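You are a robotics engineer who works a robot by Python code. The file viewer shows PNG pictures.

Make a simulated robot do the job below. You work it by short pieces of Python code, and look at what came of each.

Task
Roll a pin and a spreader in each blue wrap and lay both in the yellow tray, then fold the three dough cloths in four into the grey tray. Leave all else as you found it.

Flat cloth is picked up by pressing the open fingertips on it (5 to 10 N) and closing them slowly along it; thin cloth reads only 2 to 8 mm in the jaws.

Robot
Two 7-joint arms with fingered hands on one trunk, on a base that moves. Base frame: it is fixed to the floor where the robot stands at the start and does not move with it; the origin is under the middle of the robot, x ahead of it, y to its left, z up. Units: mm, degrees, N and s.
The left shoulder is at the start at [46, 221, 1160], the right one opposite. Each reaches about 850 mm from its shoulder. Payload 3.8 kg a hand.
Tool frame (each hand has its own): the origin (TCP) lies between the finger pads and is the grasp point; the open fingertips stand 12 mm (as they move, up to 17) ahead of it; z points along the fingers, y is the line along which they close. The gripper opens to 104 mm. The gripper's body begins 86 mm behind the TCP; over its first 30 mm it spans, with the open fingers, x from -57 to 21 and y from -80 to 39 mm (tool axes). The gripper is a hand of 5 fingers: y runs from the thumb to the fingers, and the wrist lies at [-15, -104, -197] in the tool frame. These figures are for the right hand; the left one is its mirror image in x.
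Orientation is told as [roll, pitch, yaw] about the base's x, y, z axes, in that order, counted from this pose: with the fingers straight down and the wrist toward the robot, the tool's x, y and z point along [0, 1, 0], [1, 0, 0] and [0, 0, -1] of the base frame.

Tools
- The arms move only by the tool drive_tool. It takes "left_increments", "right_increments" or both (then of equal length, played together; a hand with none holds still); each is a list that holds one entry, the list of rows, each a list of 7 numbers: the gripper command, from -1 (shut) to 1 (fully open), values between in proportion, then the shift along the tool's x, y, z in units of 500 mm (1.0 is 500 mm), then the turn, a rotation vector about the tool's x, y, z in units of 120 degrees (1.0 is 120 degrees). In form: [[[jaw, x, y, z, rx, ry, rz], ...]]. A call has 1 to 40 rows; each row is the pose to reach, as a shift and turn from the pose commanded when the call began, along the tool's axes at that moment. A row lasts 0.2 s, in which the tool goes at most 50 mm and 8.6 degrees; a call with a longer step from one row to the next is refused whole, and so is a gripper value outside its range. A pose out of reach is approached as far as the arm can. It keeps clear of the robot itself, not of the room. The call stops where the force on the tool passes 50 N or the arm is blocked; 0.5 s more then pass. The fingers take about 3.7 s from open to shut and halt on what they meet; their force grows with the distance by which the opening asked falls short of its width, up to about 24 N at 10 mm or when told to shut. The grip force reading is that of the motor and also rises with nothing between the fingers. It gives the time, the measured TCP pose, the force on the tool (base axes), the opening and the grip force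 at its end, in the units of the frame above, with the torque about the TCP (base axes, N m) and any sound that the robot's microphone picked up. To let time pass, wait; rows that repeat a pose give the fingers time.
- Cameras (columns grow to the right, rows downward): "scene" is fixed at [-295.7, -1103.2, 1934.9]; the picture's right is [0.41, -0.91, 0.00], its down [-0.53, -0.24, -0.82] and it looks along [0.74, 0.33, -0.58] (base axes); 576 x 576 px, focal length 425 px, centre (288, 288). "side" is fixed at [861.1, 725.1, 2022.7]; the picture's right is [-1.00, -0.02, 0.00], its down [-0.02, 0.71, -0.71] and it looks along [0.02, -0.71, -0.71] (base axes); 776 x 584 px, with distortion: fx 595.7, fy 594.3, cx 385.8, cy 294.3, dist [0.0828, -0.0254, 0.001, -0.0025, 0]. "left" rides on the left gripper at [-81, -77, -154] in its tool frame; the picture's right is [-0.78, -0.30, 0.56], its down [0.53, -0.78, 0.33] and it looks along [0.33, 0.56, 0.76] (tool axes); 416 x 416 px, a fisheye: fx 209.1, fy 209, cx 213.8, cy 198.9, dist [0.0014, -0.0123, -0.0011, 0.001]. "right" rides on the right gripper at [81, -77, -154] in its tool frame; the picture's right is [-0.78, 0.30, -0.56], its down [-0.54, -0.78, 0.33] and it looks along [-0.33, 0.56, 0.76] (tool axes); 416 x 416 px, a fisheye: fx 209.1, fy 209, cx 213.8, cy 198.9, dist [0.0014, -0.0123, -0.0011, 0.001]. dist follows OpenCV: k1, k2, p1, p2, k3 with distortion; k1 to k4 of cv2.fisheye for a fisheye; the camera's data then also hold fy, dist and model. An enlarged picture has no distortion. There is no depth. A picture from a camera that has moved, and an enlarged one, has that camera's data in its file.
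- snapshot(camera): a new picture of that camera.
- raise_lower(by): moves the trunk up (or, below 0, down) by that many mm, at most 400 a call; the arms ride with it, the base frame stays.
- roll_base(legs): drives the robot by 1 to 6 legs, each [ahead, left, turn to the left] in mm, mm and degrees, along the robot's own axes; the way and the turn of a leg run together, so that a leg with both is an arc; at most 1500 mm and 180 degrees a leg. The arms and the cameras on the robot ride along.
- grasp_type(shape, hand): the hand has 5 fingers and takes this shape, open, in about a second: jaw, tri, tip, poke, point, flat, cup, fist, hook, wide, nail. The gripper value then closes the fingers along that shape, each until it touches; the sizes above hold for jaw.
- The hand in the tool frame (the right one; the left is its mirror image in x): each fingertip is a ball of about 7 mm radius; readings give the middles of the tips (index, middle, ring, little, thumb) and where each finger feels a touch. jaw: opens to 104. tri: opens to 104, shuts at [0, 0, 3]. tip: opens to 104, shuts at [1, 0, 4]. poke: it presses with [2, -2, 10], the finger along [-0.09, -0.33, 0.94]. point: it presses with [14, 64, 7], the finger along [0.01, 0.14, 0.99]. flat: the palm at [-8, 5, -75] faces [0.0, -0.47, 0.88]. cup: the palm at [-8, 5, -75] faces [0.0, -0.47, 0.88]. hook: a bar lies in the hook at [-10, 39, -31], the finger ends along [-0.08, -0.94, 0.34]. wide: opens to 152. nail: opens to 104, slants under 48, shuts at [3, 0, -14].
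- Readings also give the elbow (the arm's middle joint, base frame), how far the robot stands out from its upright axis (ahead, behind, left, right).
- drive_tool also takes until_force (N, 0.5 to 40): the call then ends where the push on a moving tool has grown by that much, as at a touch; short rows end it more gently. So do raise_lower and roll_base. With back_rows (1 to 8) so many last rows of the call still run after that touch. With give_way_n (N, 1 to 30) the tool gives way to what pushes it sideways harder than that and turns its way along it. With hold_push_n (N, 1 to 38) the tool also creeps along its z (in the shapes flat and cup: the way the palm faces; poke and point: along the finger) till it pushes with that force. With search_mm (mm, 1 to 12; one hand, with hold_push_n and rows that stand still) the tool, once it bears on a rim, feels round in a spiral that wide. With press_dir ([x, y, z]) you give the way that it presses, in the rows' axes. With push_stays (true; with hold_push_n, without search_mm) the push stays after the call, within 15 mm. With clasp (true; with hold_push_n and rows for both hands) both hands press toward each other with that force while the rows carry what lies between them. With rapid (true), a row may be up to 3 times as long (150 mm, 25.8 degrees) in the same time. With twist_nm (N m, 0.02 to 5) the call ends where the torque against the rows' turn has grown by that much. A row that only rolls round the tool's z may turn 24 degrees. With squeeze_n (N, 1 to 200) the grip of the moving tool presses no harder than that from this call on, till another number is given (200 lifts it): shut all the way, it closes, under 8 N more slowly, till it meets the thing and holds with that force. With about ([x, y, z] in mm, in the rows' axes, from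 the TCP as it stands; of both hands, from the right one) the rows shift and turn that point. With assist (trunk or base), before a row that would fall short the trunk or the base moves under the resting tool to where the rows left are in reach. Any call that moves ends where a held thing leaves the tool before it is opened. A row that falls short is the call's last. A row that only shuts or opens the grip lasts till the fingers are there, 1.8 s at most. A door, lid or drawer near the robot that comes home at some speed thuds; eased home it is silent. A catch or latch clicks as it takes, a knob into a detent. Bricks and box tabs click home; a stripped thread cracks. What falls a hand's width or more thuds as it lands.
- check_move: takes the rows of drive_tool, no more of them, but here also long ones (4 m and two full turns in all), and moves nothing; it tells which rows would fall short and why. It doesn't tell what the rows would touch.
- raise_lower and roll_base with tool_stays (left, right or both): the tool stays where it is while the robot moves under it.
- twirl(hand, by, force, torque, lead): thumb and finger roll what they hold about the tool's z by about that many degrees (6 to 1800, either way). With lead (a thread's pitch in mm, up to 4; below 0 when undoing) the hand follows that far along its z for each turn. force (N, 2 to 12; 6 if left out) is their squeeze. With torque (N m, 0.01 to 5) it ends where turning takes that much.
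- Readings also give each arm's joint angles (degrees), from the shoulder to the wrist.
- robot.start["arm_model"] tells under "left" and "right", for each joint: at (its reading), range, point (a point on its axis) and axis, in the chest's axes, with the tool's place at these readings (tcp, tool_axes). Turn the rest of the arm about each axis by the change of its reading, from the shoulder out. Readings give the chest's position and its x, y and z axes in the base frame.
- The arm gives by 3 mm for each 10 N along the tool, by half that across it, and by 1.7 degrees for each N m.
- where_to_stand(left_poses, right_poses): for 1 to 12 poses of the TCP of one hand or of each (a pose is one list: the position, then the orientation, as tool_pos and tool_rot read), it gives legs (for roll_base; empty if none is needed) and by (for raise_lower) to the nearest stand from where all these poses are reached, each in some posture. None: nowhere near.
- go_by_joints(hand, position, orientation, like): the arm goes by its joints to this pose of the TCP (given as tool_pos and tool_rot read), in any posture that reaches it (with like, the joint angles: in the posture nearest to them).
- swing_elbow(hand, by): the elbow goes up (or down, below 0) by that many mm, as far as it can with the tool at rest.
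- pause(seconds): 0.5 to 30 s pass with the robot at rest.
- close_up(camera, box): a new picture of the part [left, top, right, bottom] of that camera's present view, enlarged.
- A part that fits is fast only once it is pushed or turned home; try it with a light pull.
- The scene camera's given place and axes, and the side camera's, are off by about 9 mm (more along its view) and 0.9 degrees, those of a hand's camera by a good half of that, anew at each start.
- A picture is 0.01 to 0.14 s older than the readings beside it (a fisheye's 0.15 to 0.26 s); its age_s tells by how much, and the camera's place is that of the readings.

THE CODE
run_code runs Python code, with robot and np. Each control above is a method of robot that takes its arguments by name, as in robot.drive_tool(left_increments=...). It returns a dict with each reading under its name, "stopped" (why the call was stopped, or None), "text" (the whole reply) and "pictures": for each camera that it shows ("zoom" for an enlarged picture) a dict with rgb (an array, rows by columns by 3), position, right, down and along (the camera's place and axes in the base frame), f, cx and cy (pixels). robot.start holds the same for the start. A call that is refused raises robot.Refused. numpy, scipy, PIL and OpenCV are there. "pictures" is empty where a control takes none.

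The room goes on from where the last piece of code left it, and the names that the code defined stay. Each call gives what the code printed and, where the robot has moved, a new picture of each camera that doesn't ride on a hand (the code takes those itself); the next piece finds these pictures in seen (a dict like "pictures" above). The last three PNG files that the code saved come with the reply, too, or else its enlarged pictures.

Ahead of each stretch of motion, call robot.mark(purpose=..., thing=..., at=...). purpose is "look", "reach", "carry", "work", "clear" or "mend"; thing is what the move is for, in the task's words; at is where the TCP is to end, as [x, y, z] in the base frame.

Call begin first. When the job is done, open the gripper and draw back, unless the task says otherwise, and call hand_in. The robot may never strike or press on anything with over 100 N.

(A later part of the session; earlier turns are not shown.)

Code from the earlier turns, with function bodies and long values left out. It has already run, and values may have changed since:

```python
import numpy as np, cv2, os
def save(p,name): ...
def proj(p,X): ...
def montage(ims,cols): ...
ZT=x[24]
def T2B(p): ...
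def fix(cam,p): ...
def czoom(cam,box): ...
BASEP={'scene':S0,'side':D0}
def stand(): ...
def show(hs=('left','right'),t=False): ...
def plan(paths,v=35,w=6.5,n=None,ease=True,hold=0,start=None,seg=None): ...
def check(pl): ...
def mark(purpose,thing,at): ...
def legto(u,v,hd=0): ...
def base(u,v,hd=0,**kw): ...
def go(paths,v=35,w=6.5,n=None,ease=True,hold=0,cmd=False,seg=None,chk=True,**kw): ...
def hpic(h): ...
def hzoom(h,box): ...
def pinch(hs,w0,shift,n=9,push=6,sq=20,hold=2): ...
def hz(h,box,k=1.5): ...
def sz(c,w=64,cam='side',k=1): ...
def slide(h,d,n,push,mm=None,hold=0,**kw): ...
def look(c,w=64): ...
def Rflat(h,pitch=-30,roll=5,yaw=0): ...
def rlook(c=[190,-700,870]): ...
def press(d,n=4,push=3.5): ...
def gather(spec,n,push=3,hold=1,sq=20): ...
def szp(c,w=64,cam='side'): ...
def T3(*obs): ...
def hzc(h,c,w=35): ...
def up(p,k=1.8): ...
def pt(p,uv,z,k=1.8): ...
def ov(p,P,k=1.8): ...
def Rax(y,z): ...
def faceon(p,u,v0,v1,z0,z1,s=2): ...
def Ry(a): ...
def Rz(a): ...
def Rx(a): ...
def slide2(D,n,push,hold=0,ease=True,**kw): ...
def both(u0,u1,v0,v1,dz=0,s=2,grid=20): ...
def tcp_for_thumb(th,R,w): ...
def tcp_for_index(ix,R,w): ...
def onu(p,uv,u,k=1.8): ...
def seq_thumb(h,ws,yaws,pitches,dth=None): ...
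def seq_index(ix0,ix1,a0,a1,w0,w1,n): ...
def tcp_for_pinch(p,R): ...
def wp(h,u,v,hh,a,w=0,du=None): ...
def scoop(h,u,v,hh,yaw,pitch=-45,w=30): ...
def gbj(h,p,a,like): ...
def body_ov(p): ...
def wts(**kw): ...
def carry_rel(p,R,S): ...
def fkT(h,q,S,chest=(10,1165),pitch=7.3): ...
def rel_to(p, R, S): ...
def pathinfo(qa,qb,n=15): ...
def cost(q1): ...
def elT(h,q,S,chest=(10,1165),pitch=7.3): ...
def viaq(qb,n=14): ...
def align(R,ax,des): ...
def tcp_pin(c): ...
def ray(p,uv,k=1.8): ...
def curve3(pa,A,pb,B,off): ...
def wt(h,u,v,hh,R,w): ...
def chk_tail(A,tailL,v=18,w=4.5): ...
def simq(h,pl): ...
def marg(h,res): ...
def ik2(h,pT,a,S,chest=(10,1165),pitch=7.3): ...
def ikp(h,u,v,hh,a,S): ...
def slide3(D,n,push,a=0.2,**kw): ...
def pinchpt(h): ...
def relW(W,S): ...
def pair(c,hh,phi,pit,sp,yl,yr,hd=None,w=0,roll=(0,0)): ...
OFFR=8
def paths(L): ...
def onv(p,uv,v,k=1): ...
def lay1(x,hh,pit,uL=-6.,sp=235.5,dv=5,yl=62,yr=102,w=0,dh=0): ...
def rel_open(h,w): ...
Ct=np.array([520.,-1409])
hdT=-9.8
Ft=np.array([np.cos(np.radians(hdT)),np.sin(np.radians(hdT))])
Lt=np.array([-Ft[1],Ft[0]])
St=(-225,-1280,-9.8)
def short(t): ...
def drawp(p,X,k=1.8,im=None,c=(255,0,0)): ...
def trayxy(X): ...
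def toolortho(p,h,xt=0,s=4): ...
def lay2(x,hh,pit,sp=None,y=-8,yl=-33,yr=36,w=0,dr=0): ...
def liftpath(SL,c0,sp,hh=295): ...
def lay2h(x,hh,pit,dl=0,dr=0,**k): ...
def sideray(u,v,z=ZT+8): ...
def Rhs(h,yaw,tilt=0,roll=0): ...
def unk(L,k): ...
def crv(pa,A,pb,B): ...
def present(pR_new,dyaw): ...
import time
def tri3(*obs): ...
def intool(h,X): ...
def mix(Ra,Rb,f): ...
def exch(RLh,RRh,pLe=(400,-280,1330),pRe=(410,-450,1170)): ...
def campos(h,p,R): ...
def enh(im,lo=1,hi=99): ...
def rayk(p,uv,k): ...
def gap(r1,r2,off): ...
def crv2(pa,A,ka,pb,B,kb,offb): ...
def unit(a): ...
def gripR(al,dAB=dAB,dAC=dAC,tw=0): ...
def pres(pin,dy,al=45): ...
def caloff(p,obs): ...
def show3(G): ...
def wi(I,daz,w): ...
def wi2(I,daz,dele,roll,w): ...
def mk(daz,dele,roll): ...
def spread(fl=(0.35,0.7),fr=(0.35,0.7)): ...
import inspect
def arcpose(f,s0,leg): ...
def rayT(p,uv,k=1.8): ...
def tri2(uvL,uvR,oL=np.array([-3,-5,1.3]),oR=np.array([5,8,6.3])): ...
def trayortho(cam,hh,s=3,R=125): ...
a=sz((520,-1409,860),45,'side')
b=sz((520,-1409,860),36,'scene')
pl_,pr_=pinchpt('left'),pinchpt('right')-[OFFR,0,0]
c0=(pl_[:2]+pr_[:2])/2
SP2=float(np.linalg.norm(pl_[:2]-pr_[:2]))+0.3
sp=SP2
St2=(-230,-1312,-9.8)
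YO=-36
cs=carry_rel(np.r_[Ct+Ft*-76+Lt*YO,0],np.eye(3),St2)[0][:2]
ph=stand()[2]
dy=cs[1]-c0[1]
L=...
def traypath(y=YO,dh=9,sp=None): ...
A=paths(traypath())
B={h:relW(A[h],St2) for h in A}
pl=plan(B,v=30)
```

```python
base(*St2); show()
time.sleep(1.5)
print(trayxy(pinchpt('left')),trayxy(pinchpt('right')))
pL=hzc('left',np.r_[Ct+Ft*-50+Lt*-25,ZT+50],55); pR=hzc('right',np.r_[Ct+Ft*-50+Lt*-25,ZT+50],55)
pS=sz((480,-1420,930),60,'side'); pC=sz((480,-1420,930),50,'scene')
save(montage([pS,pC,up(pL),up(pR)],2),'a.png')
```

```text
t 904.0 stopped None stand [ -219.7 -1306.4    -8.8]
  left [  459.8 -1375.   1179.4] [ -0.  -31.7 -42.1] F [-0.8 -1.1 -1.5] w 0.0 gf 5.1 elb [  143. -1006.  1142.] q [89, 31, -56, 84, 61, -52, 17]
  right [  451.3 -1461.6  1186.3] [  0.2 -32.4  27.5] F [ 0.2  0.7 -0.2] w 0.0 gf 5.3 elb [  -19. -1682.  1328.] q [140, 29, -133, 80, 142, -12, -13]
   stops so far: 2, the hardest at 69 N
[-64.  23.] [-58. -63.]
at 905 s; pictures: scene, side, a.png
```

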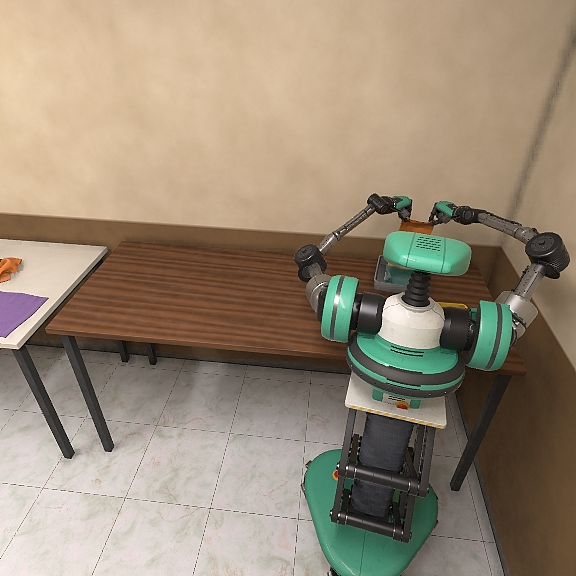

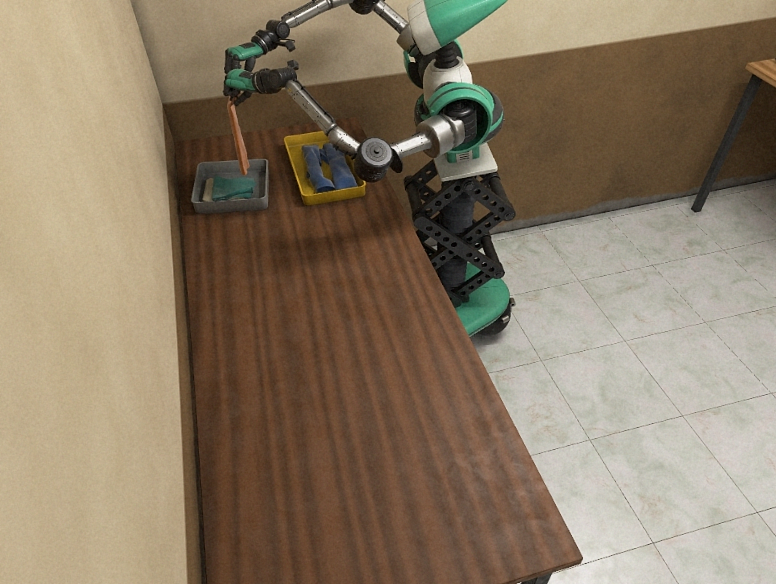

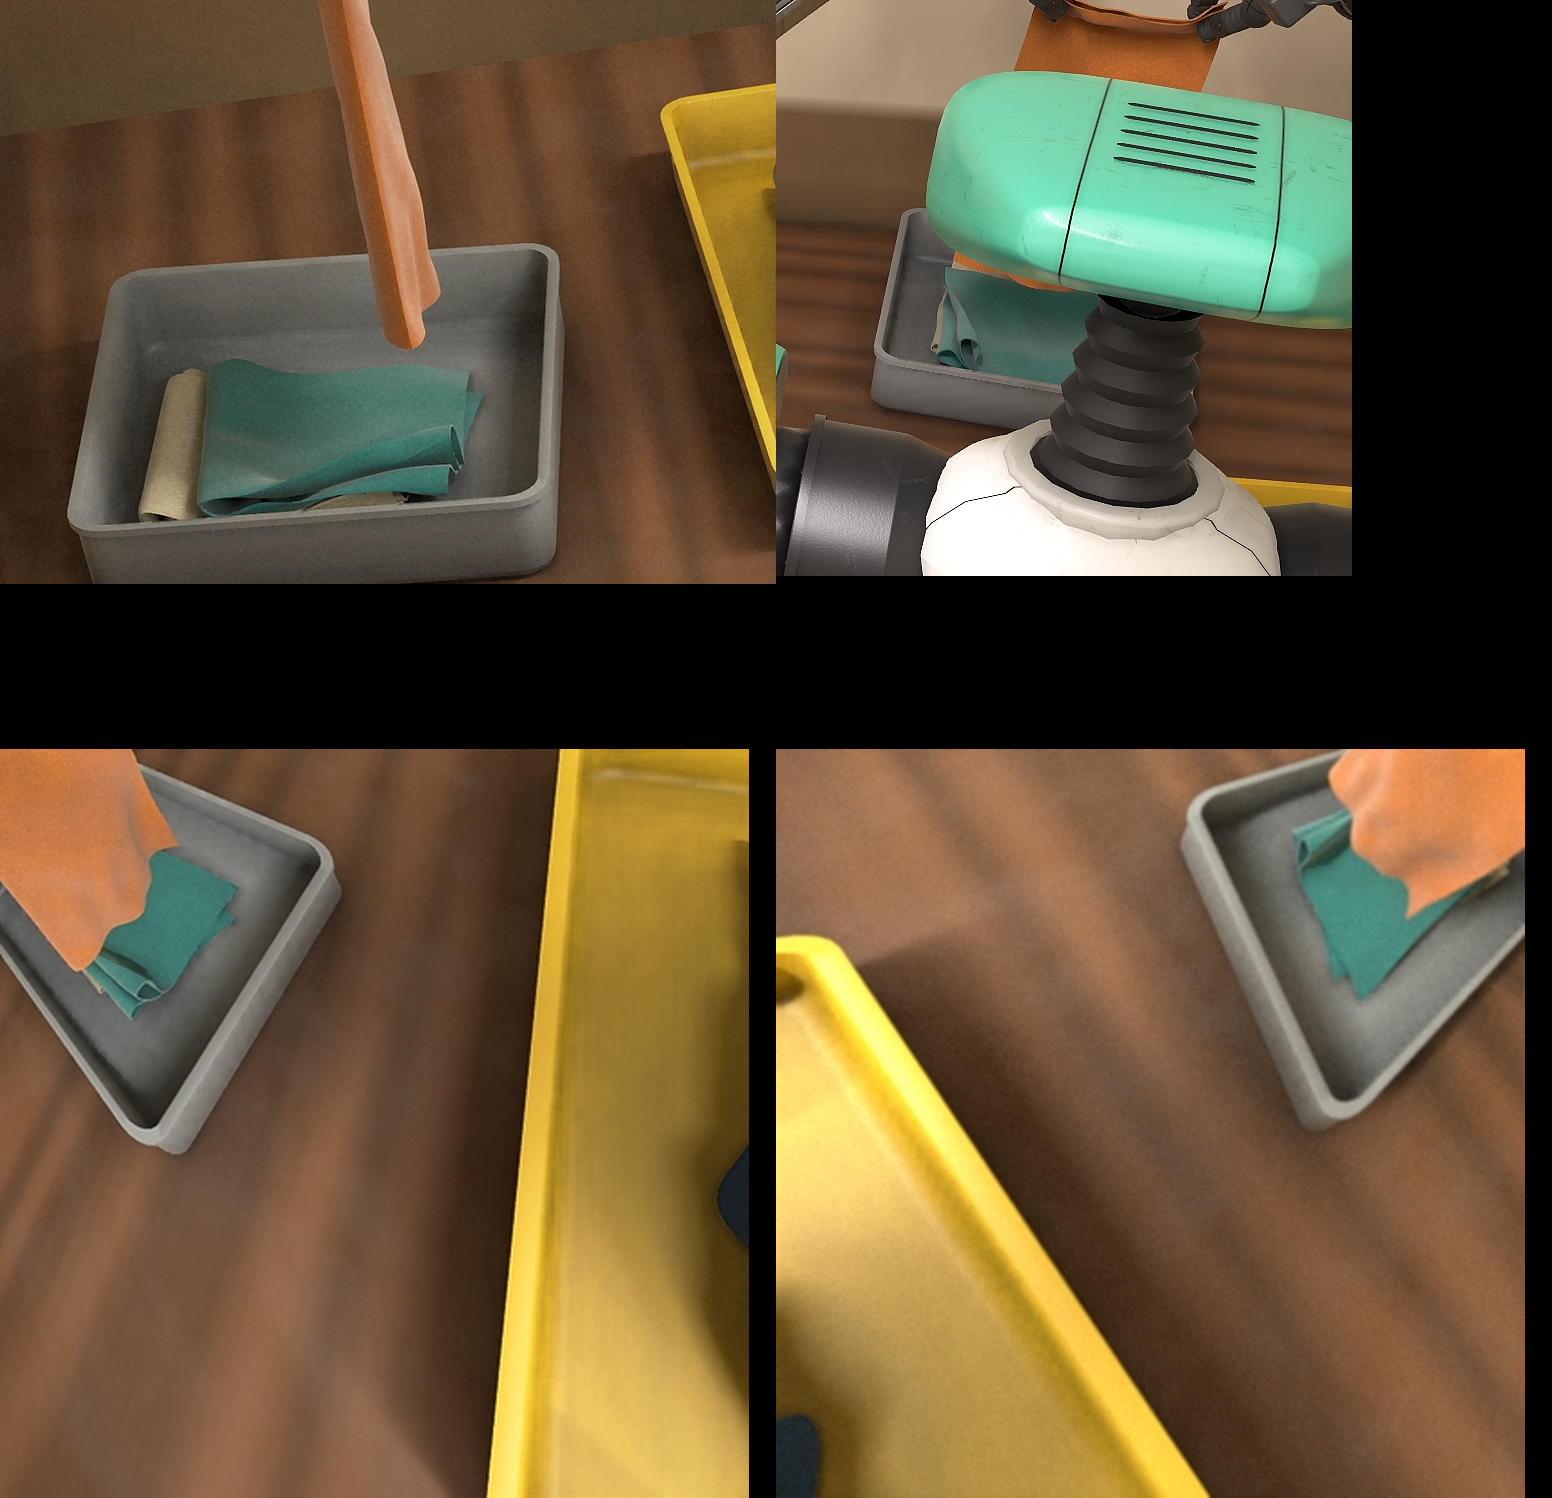

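```python
def tt(uvL,uvR):
    r=tri2(uvL,uvR,np.zeros(3),np.array([8*0.985,-8*.17+8,5])); return trayxy(r[0]),r[0][2],r[1]
for n,a,b in[('crease bottom',(78,221),(554,33)),('right bottom',(177,98),(632,169)),('rim NL',(150,391),(417,56)),('rim NR',(330,116),(559,366)),('green NR top',(238,137),(586,251)),('green NR low',(235,168),(560,230)),('green NL',(132,270),(516,80))]:
    print(n,tt(a,b))
```

```text
crease bottom (array([-57.,  65.]), np.float64(92.8), 11.2)
right bottom (array([-52., -54.]), np.float64(78.6), 3.7)
rim NL (array([-115.,  105.]), np.float64(44.5), 10.6)
rim NR (array([-105., -119.]), np.float64(12.4), 2.8)
green NR top (array([-61., -74.]), np.float64(-8.3), 5.0)
green NR low (array([-70., -50.]), np.float64(-6.9), 4.4)
green NL (array([-67.,  65.]), np.float64(27.5), 6.3)
at 905 s; pictures: none, as the robot has not moved
```

```python
PS=szp((470,-1400,915),40,'side'); PC=szp((470,-1400,915),30,'scene')
save(montage([PS['rgb'],PC['rgb']],2),'a.png')
```

```text
at 905 s; pictures: a.png
```

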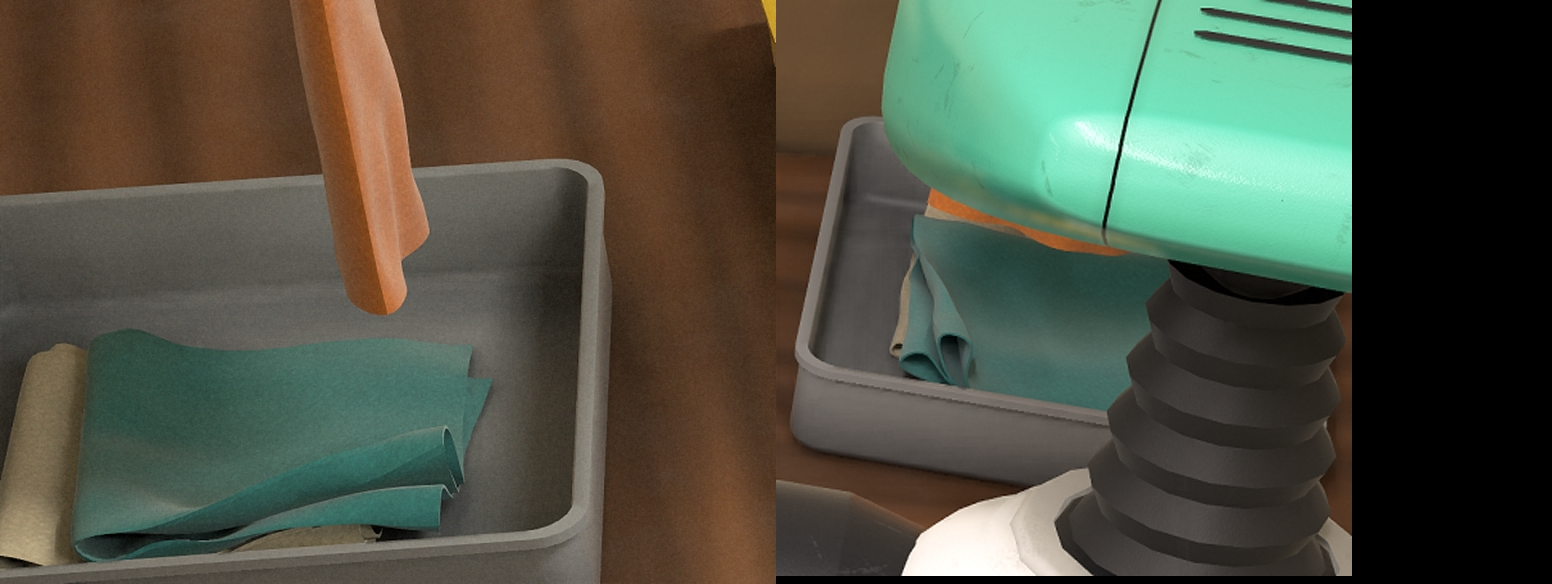

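```python
def t2(a,b):
    X,e=tri3((PS,a,1),(PC,b,1)); return trayxy(X),round(X[2]-ZT),np.round(e,1)
print('crease bottom',t2((386,315),(930-776,207)))
print('green loop top',t2((445,427),(950-776,333)))
print('green loop2 top',t2((442,486),(918-776,352)))
print('green loop base',t2((455,495),(964-776,386)))
print('rim NL',t2((575,535),(800-776,360)))
# right bottom corner: side ray with left hand camera
X,e=tri3((PS,(428,235),1),(pL,(177,98),1.8)); print('right bottom',trayxy(X),X[2]-ZT,e)
X,e=tri3((PS,(386,315),1),(pL,(78,221),1.8)); print('crease bottom',trayxy(X),X[2]-ZT,e)
X,e=tri3((PS,(472,346),1),(pL,(238,137),1.8)); print('green NR top',trayxy(X),X[2]-ZT,e)
X,e=tri3((PS,(492,379),1),(pL,(235,168),1.8)); print('green NR low',trayxy(X),X[2]-ZT,e)
X,e=tri3((PS,(590,166),1),(pL,(330,116),1.8)); print('rim NR',trayxy(X),X[2]-ZT,e)
```

```text
crease bottom (array([-59.,  69.]), 110, array([0.6, 0.6]))
green loop top (array([-68.,  50.]), 51, array([1., 1.]))
green loop2 top (array([-65.,  63.]), 35, array([0.9, 0.9]))
green loop base (array([-64.,  40.]), 18, array([1.3, 1.3]))
rim NL (array([-113.,  115.]), 50, array([0.9, 0.9]))
right bottom [-52. -55.] 66.32017320997409 [7.7, 7.7]
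crease bottom [-58.  64.] 106.97044944539812 [0.5, 0.5]
green NR top [-64. -71.] 4.364813448158543 [0.4, 0.4]
green NR low [-72. -47.] 5.131411150463009 [0.0, 0.0]
rim NR [-115. -104.] 54.7243898868993 [2.1, 2.1]
at 905 s; pictures: none, as the robot has not moved
```

```python
def vplane(P,x,y0=-130,y1=110,h0=0,h1=370,s=2.4,dz=0):
    W=int((y1-y0)*s); H=int((h1-h0)*s); yy,hh=np.meshgrid(y1-np.arange(W)/s,h1-np.arange(H)/s)
    X=np.c_[Ct+Ft*x+np.outer(yy.ravel(),Lt),ZT+dz+hh.ravel()]
    q=proj(P,T2B(X)).astype(np.float32).reshape(H,W,2); im=cv2.remap(P['rgb'],q[...,0],q[...,1],cv2.INTER_CUBIC)
    for a in range(int(np.ceil(h0/20)*20),h1,20):
        cv2.putText(im,str(a),(0,int((h1-a)*s)+4),0,0.4,(255,255,0),1)
        for b in range(-120,y1,20): cv2.drawMarker(im,(int((y1-b)*s),int((h1-a)*s)),(255,255,255),cv2.MARKER_CROSS,4,1)
    for b in range(-120,y1,20): cv2.putText(im,str(b),(int((y1-b)*s)-10,10),0,0.4,(255,255,0),1)
    return im
PC2=szp((455,-1420,1060),60,'scene')
save(montage([vplane(hpic('left'),-58,dz=1),vplane(hpic('right'),-50,dz=6),vplane(PC2,-58)],3),'a.png')
```

```text
at 905 s; pictures: a.png
```

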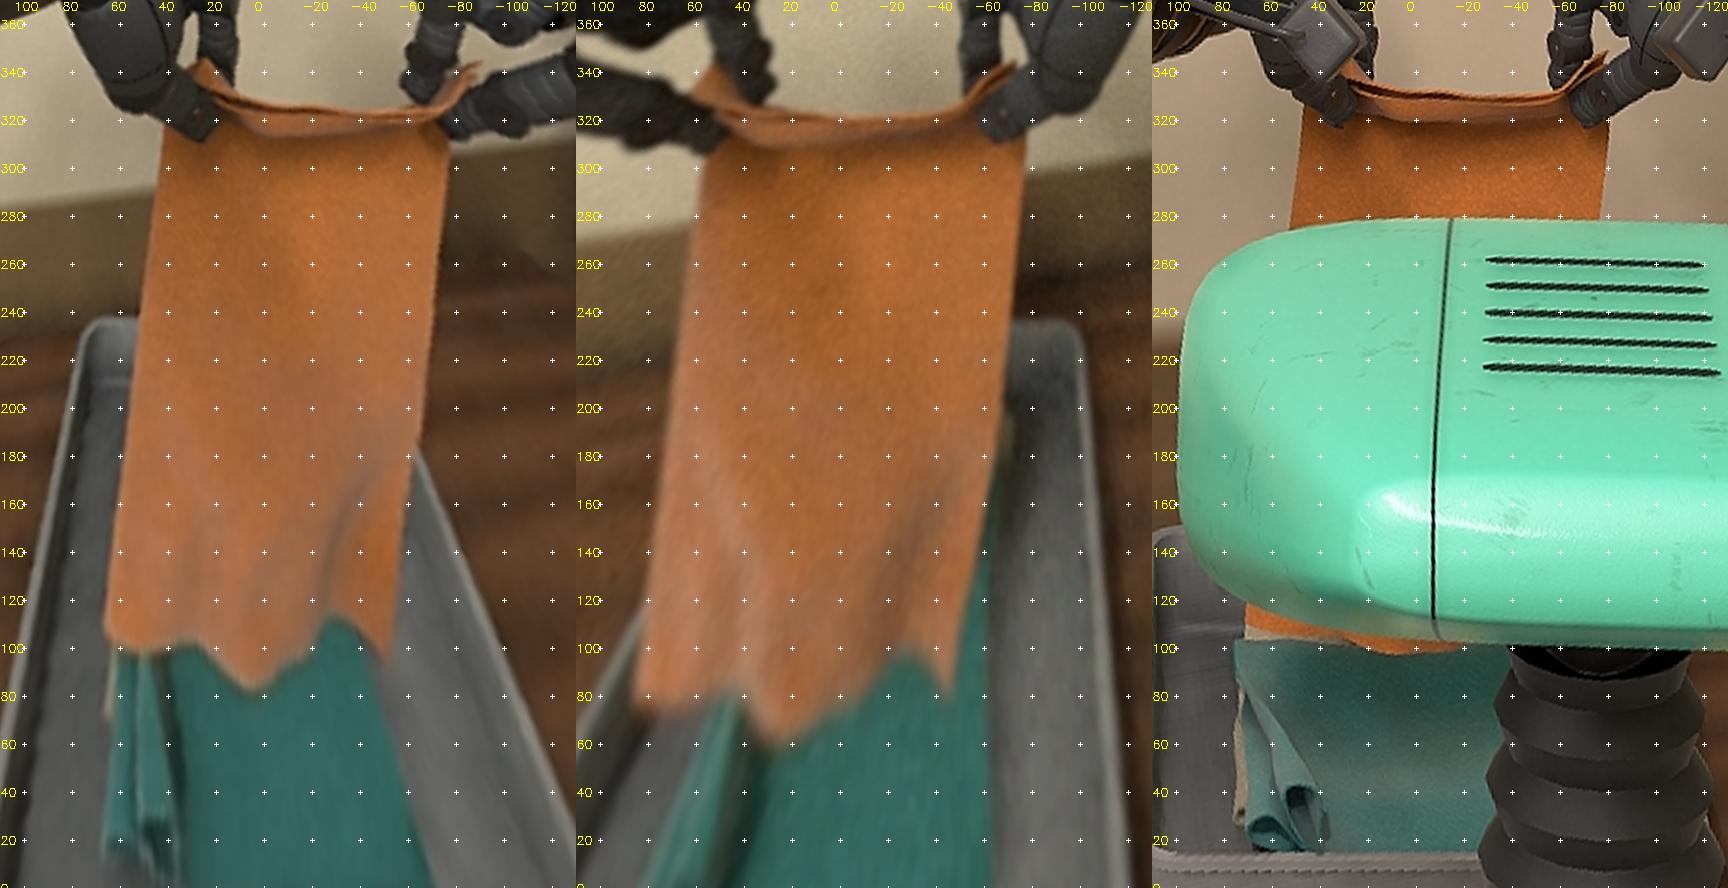

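```python
YO=-35
L=[lay2h(-66,272,-31,dl=-5,dr=5,y=YO)]
A=paths(L); print(short(check(plan(A,v=16))))
mark('work','orange dough cloth: second fold in the grey tray',L[-1]['left'][0])
go(A,v=16); show()
time.sleep(1.5)
PS=szp((480,-1420,885),44,'side'); PC2=szp((455,-1430,960),60,'scene')
save(montage([vplane(hpic('left'),-60,dz=1,h1=310),vplane(hpic('right'),-52,dz=6,h1=310),vplane(PC2,-60,h1=310),PS['rgb']],2),'a.png')
```

```text
['ok']
t 907.2 stopped None stand [ -219.7 -1306.2    -8.8]
  left [  455.2 -1388.5  1113.9] [ -0.2 -31.1 -42.5] F [-0.7 -1.2 -0.8] w 0.0 gf 5.3 elb [  138. -1005.  1110.] q [82, 31, -58, 87, 55, -47, 20]
  right [  448.7 -1475.7  1128.3] [  0.1 -30.9  26.2] F [ 0.4  0.7 -0.4] w 0.0 gf 5.3 elb [  -15. -1692.  1314.] q [137, 30, -136, 84, 133, -7, -6]
   left joints allow a turn about the tool's z of: [80.0, -130.0] | right joints allow a turn about the tool's z of: [0.0, -70.0] | stops so far: 2, the hardest at 69 N
at 908 s; pictures: scene, side, a.png
```

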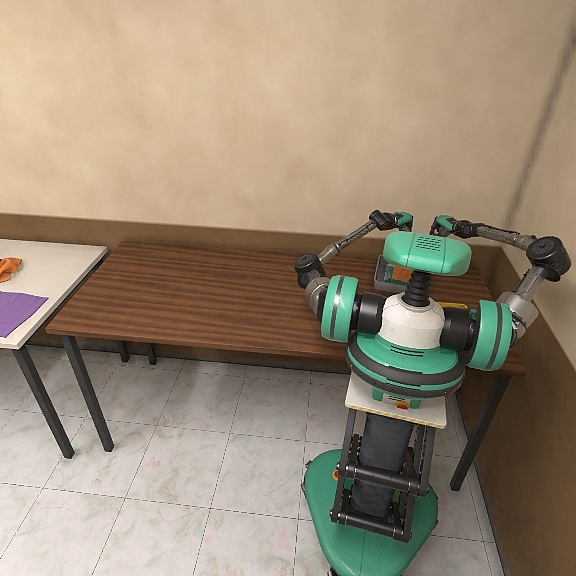

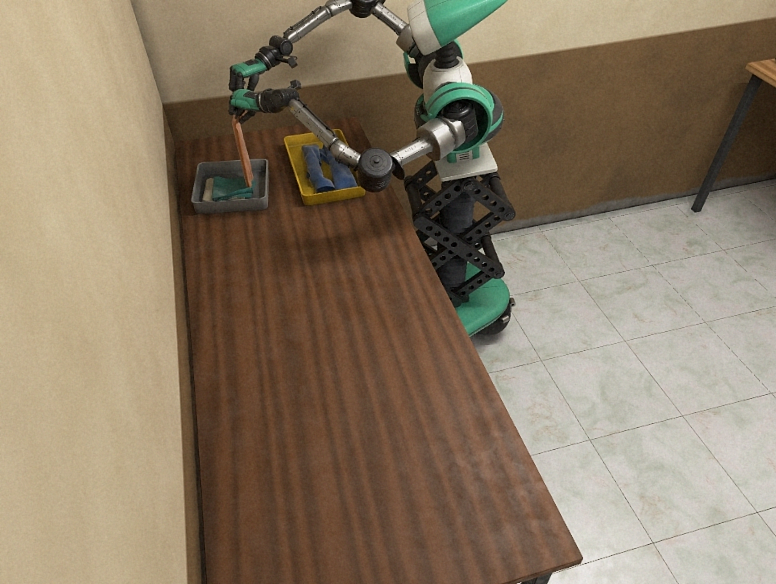

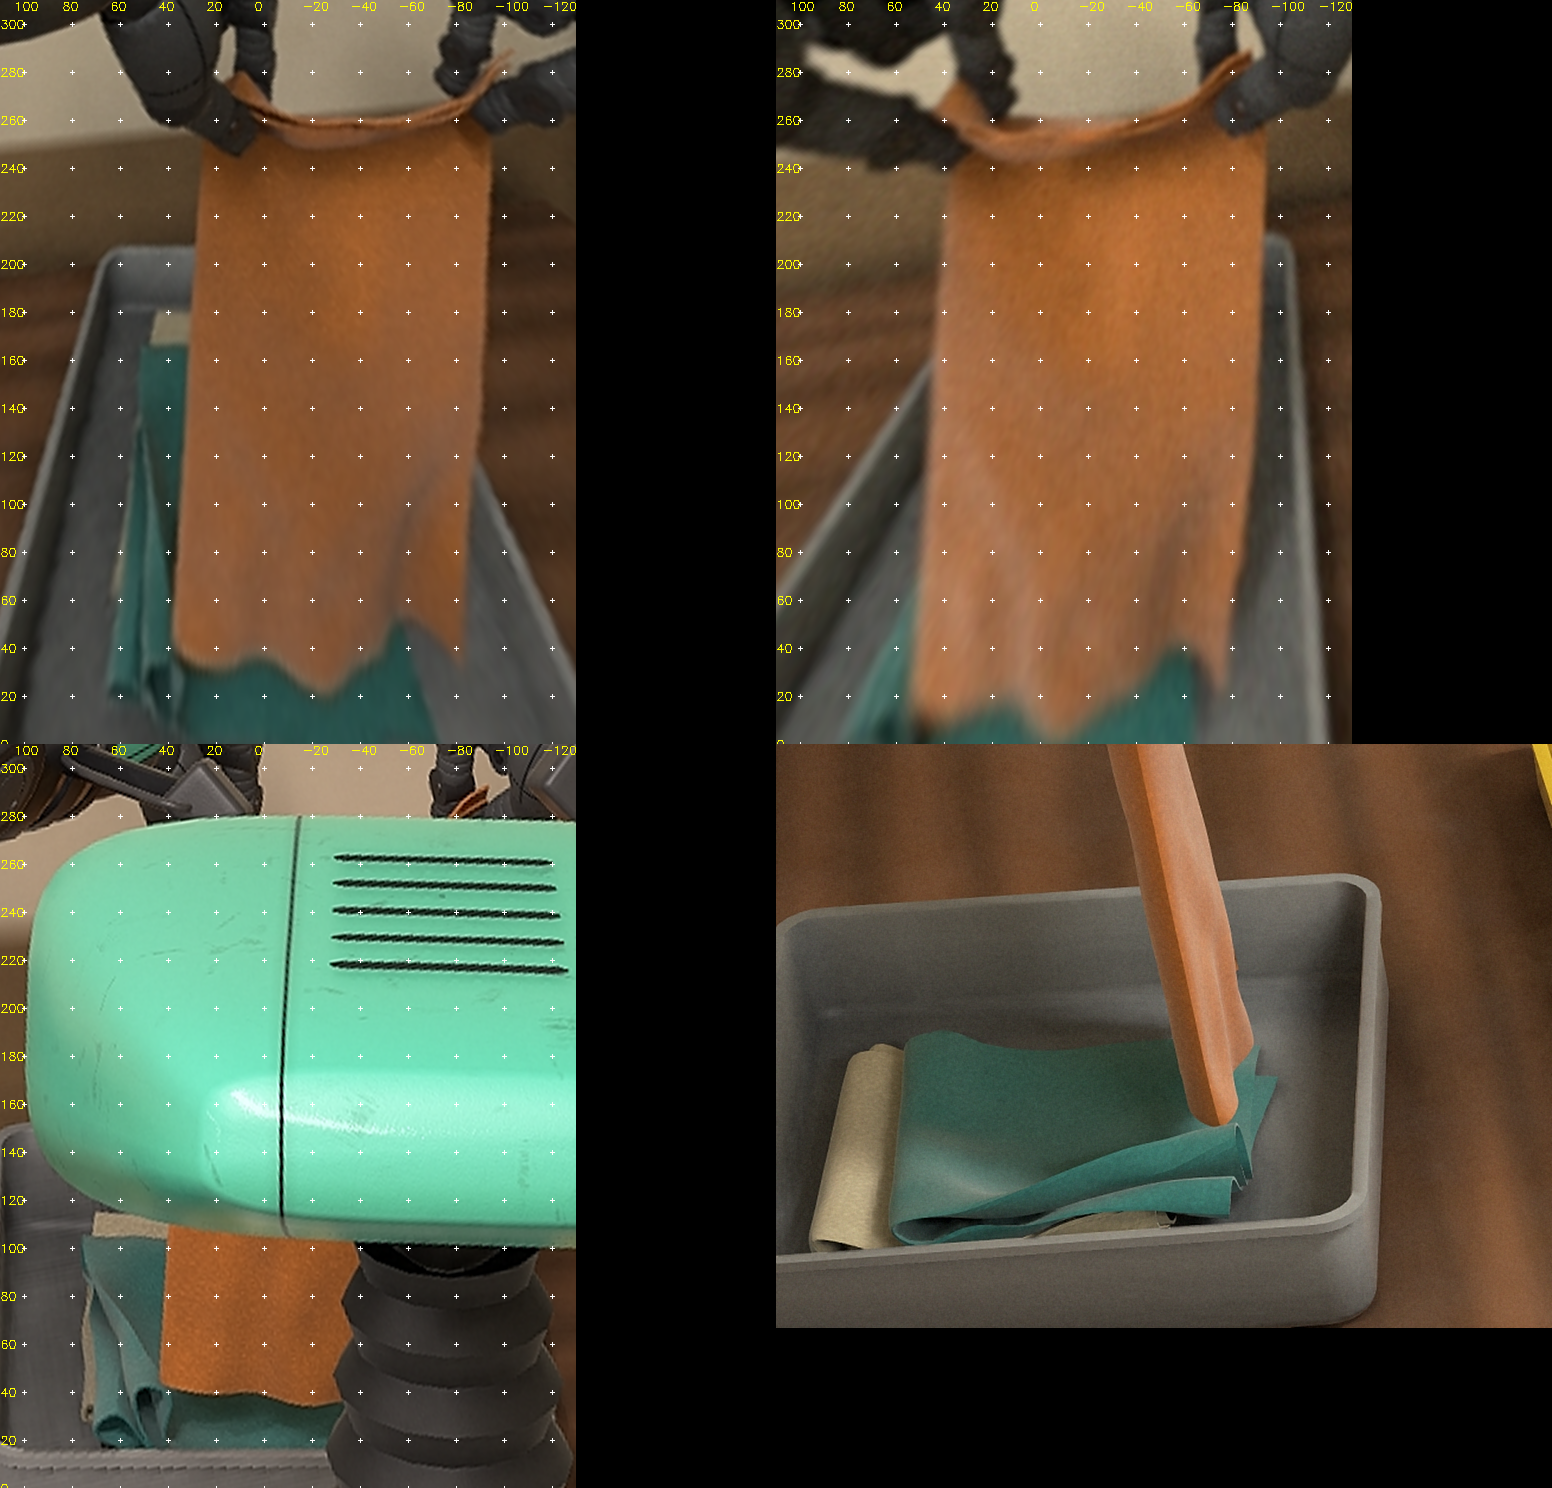

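```python
def lay3(x,hh,pit,dz=8,dx=0,y=-37,ds=-2,yl=-33,yr=36):
    d=lay2(x,hh,pit,sp=SP2+ds,y=y,yl=yl,yr=yr)
    p,R,w=d['left']; d['left']=(p+np.r_[Ft*dx,-dz],R,w); p,R,w=d['right']; d['right']=(p+np.r_[-Ft*dx,dz],R,w); return d
L=[lay3(-63,257,-31,ds=-1),lay3(-44,236,-32),lay3(-10,208,-34),lay3(24,176,-38),lay3(44,156,-40)]
A=paths(L); print(short(check(plan(A,v=14))))
go(A,v=14); show()
time.sleep(1.0)
PS=szp((510,-1420,885),50,'side')
c=np.r_[Ct+Ft*-10+Lt*-30,ZT+30]
save(montage([up(hzc('left',c,70)),up(hzc('right',c,70)),PS['rgb'],sz((510,-1420,885),40,'scene')],2),'a.png')
```

```text
['ok']
t 911.2 stopped None stand [ -219.7 -1306.2    -8.8]
  left [  563.1 -1410.9   994.7] [  0.3 -39.8 -43.4] F [-0.9 -1.4 -1. ] w 0.0 gf 4.8 elb [  142. -1085.  1073.] q [76, 15, -60, 48, 80, -18, -22]
  right [  556.4 -1496.6  1015.7] [  0.2 -39.9  25.8] F [ 0.3  1.2 -0.2] w 0.0 gf 4.7 elb [   54. -1658.  1121.] q [88, 23, -82, 48, 126, -15, -47]
   left joints allow a turn about the tool's z of: [0.0, 0.0] | right joints allow a turn about the tool's z of: [0.0, -20.0] | stops so far: 2, the hardest at 69 N
at 911 s; pictures: scene, side, a.png
```

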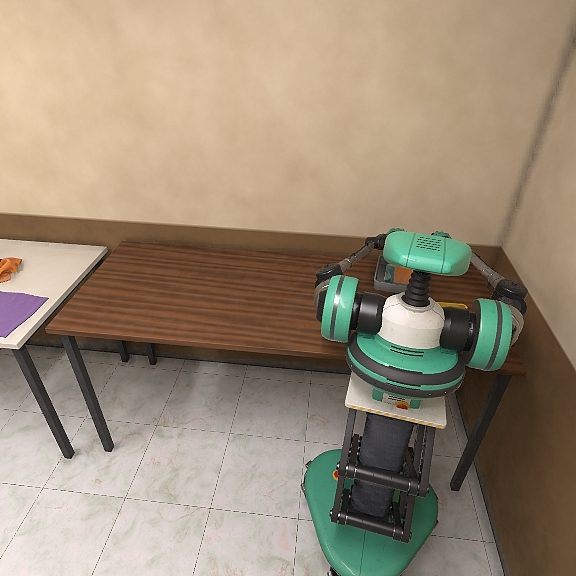

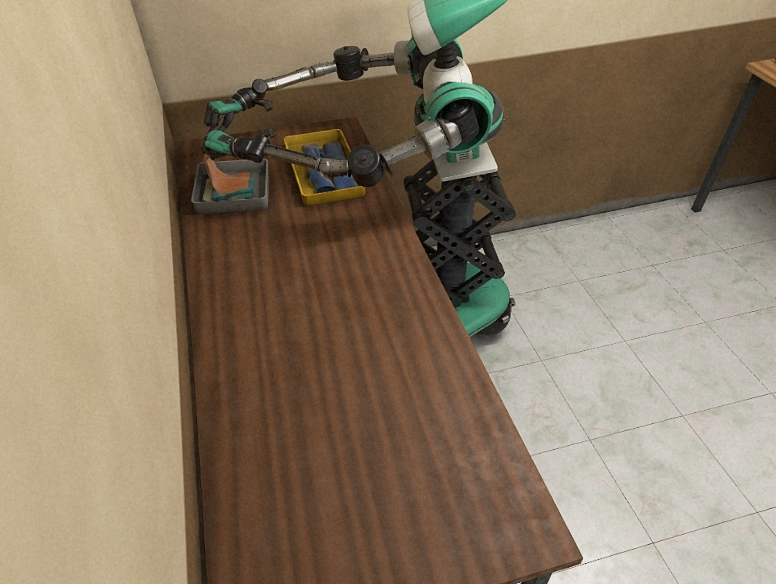

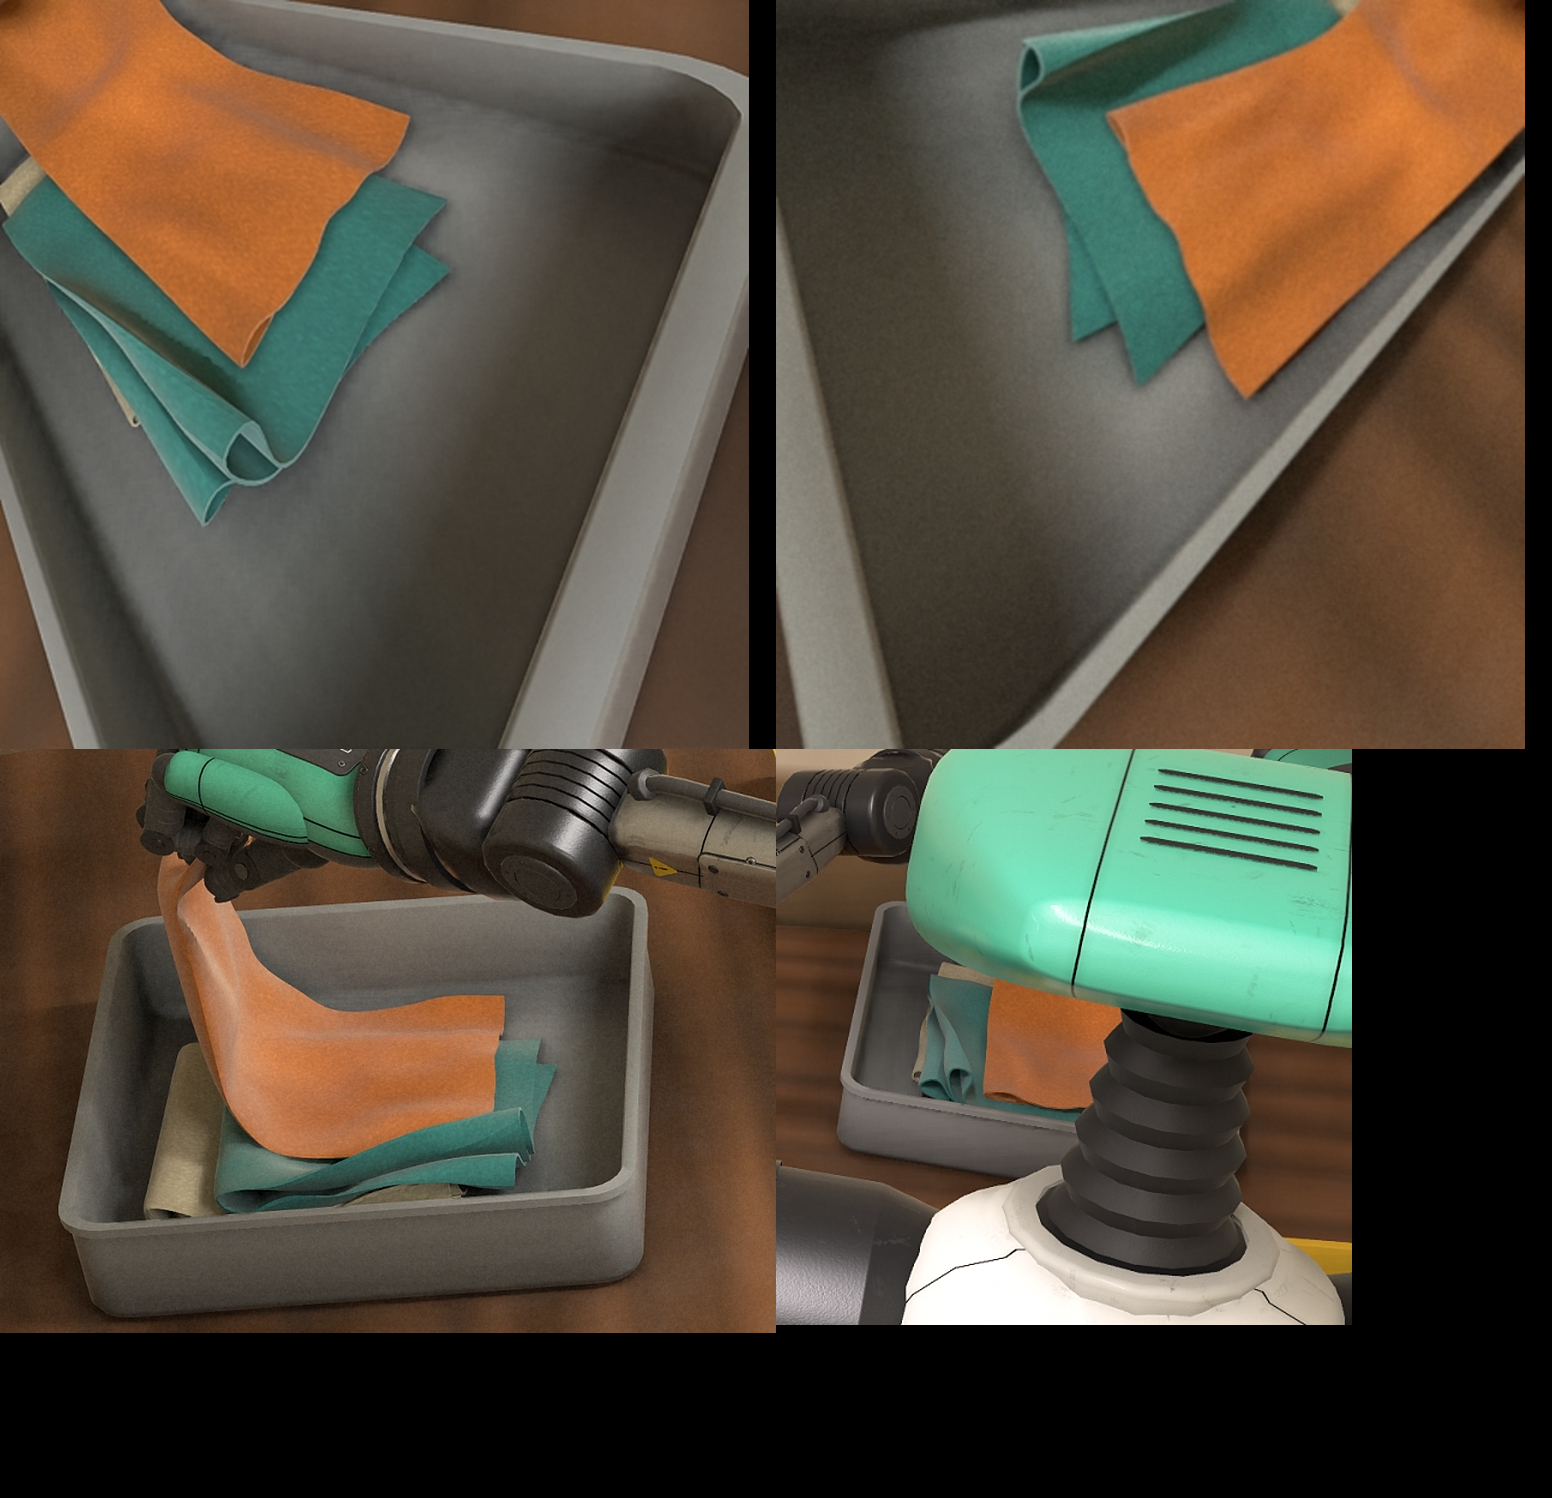

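```python
pL=hzc('left',c,70); pR=hzc('right',c,70)
X,e=tri3((PS,(503,996-749),1),(pL,(410,116),1.8)); print('end right',trayxy(X),X[2]-ZT,e); ER=X
PCs=szp((510,-1420,885),40,'scene')
X,e=tri3((PCs,(985-776,1097-749),1),(pL,(243,367),1.8)); print('end left',trayxy(X),X[2]-ZT,e); EL=X
print('L told',trayxy(pt(pL,(243,367),ZT+24)),trayxy(pt(pL,(410,116),ZT+10)))
print('R told',trayxy(pt(pR,(1108-776,112),ZT+29)),trayxy(pt(pR,(1247-776,398),ZT+15)))
print(trayxy(pinchpt('left')),pinchpt('left')[2]-843,trayxy(pinchpt('right')),pinchpt('right')[2]-848)
for x,hh,p in[(58,142,-42),(64,138,-44),(70,136,-46),(76,132,-48),(70,136,-50),(76,132,-52)]:
    A=paths([lay3(x,hh,p)]); print(x,hh,p,short(check(plan(A,v=8))))
```

```text
end right [ -47. -102.] 7.247954697221417 [0.2, 0.2]
end left [-47.  26.] 14.99970138232959 [3.2, 3.2]
L told [-51.  24.] [ -48. -100.]
R told [-47.  31.] [-42. -92.]
[44.  5.] 148.37093482797934 [ 52. -79.] 164.37348869549157
58 142 -42 ['ok']
64 138 -44 ['ok']
70 136 -46 ['ok']
76 132 -48 ['ok']
70 136 -50 ['ok']
76 132 -52 ['ok']
at 911 s; pictures: scene, side, 2703_zoom.png, 2706_zoom.png, 2708_zoom.png
```

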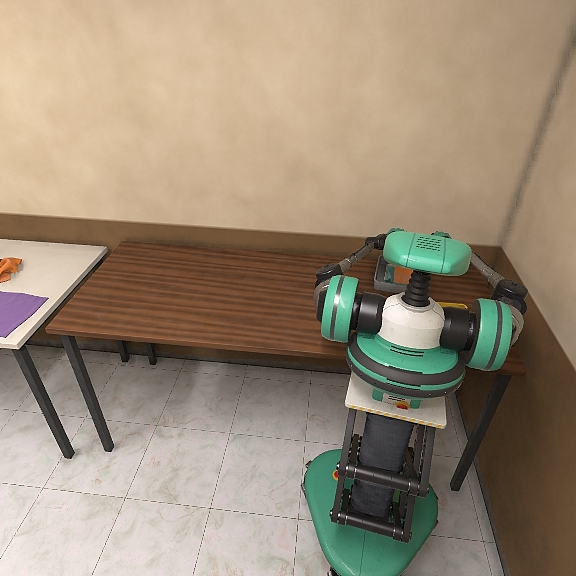

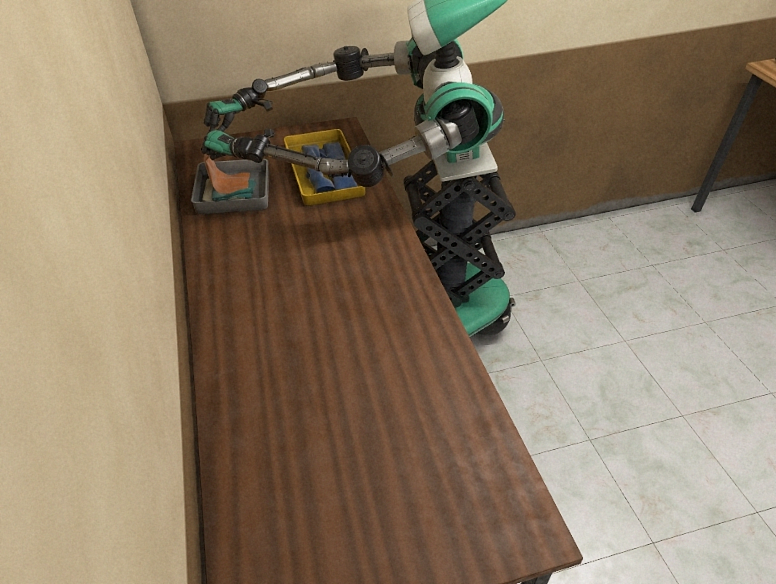

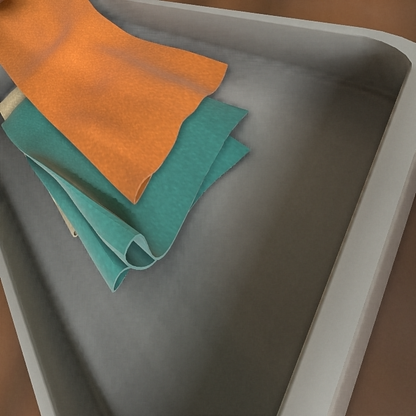

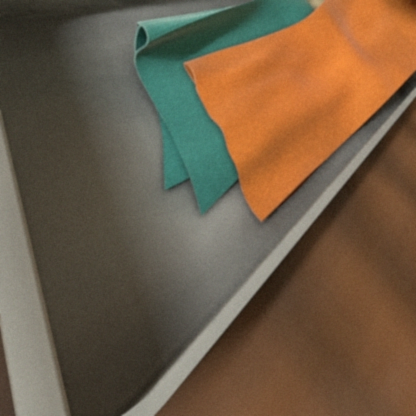

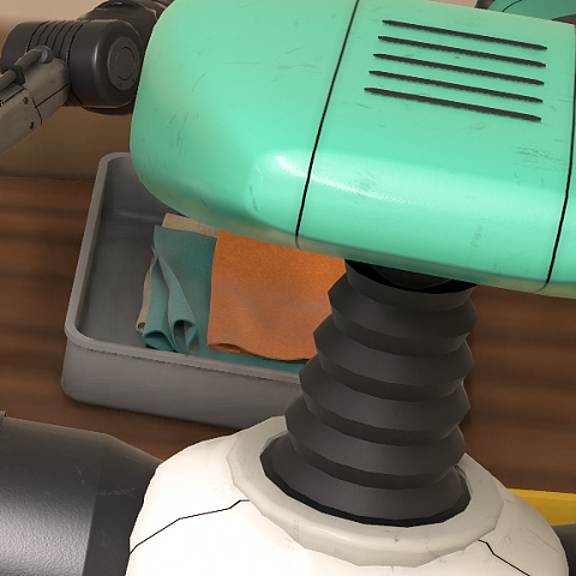

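```python
L=[lay3(71,137,-45,y=-35)]
A=paths(L); print(short(check(plan(A,v=10))))
go(A,v=10); show()
L=[lay3(52,124,-41,dz=7,dx=2,y=-34),lay3(24,110,-36,dz=5,dx=5,y=-33),lay3(0,88,-31,dz=2,dx=6,y=-32),lay3(-11,70,-29,dz=0,dx=6,y=-31)]
A=paths(L); print(short(check(plan(A,v=13))))
go(A,v=13); show()
time.sleep(1.0)
PS=szp((520,-1425,885),45,'side')
c=np.r_[Ct+Ft*0+Lt*-35,ZT+35]
pL=hzc('left',c,90); pR=hzc('right',c,90)
save(montage([up(pL),up(pR),PS['rgb'],sz((510,-1420,885),40,'scene')],2),'a.png')
```

```text
['ok']
t 912.9 stopped None stand [ -219.7 -1306.2    -8.8]
  left [  590.2 -1412.9   975.4] [ -0.1 -45.1 -42.4] F [-1.  -1.7 -1.5] w 0.0 gf 4.8 elb [  136. -1140.  1067.] q [74, 3, -39, 29, 104, -20, -69]
  right [  583.5 -1499.5   996.6] [ -0.6 -44.9  26.8] F [ 0.3  1.1 -0.1] w 0.0 gf 5.4 elb [   71. -1594.  1096.] q [81, 9, -56, 24, 133, -25, -80]
   left joints allow a turn about the tool's z of: [0.0, 0.0] | right joints allow a turn about the tool's z of: [10.0, 0.0] | stops so far: 2, the hardest at 69 N
['ok']
t 915.8 stopped None stand [ -219.7 -1306.2    -8.8]
  left [  516.8 -1396.3   916.1] [ -0.1 -29.2 -42.9] F [-0.5 -2.  -0.9] w 0.0 gf 5.2 elb [  134. -1050.  1059.] q [74, 22, -70, 60, 64, -22, 2]
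  right [  498.1 -1479.1   921.6] [ -0.1 -29.2  26. ] F [0.6 1.4 0. ] w 0.0 gf 4.8 elb [   45. -1679.  1156.] q [98, 27, -115, 64, 121, -3, -19]
   left joints allow a turn about the tool's z of: [0.0, 0.0] | right joints allow a turn about the tool's z of: [0.0, 0.0] | stops so far: 2, the hardest at 69 N
at 916 s; pictures: scene, side, a.png
```

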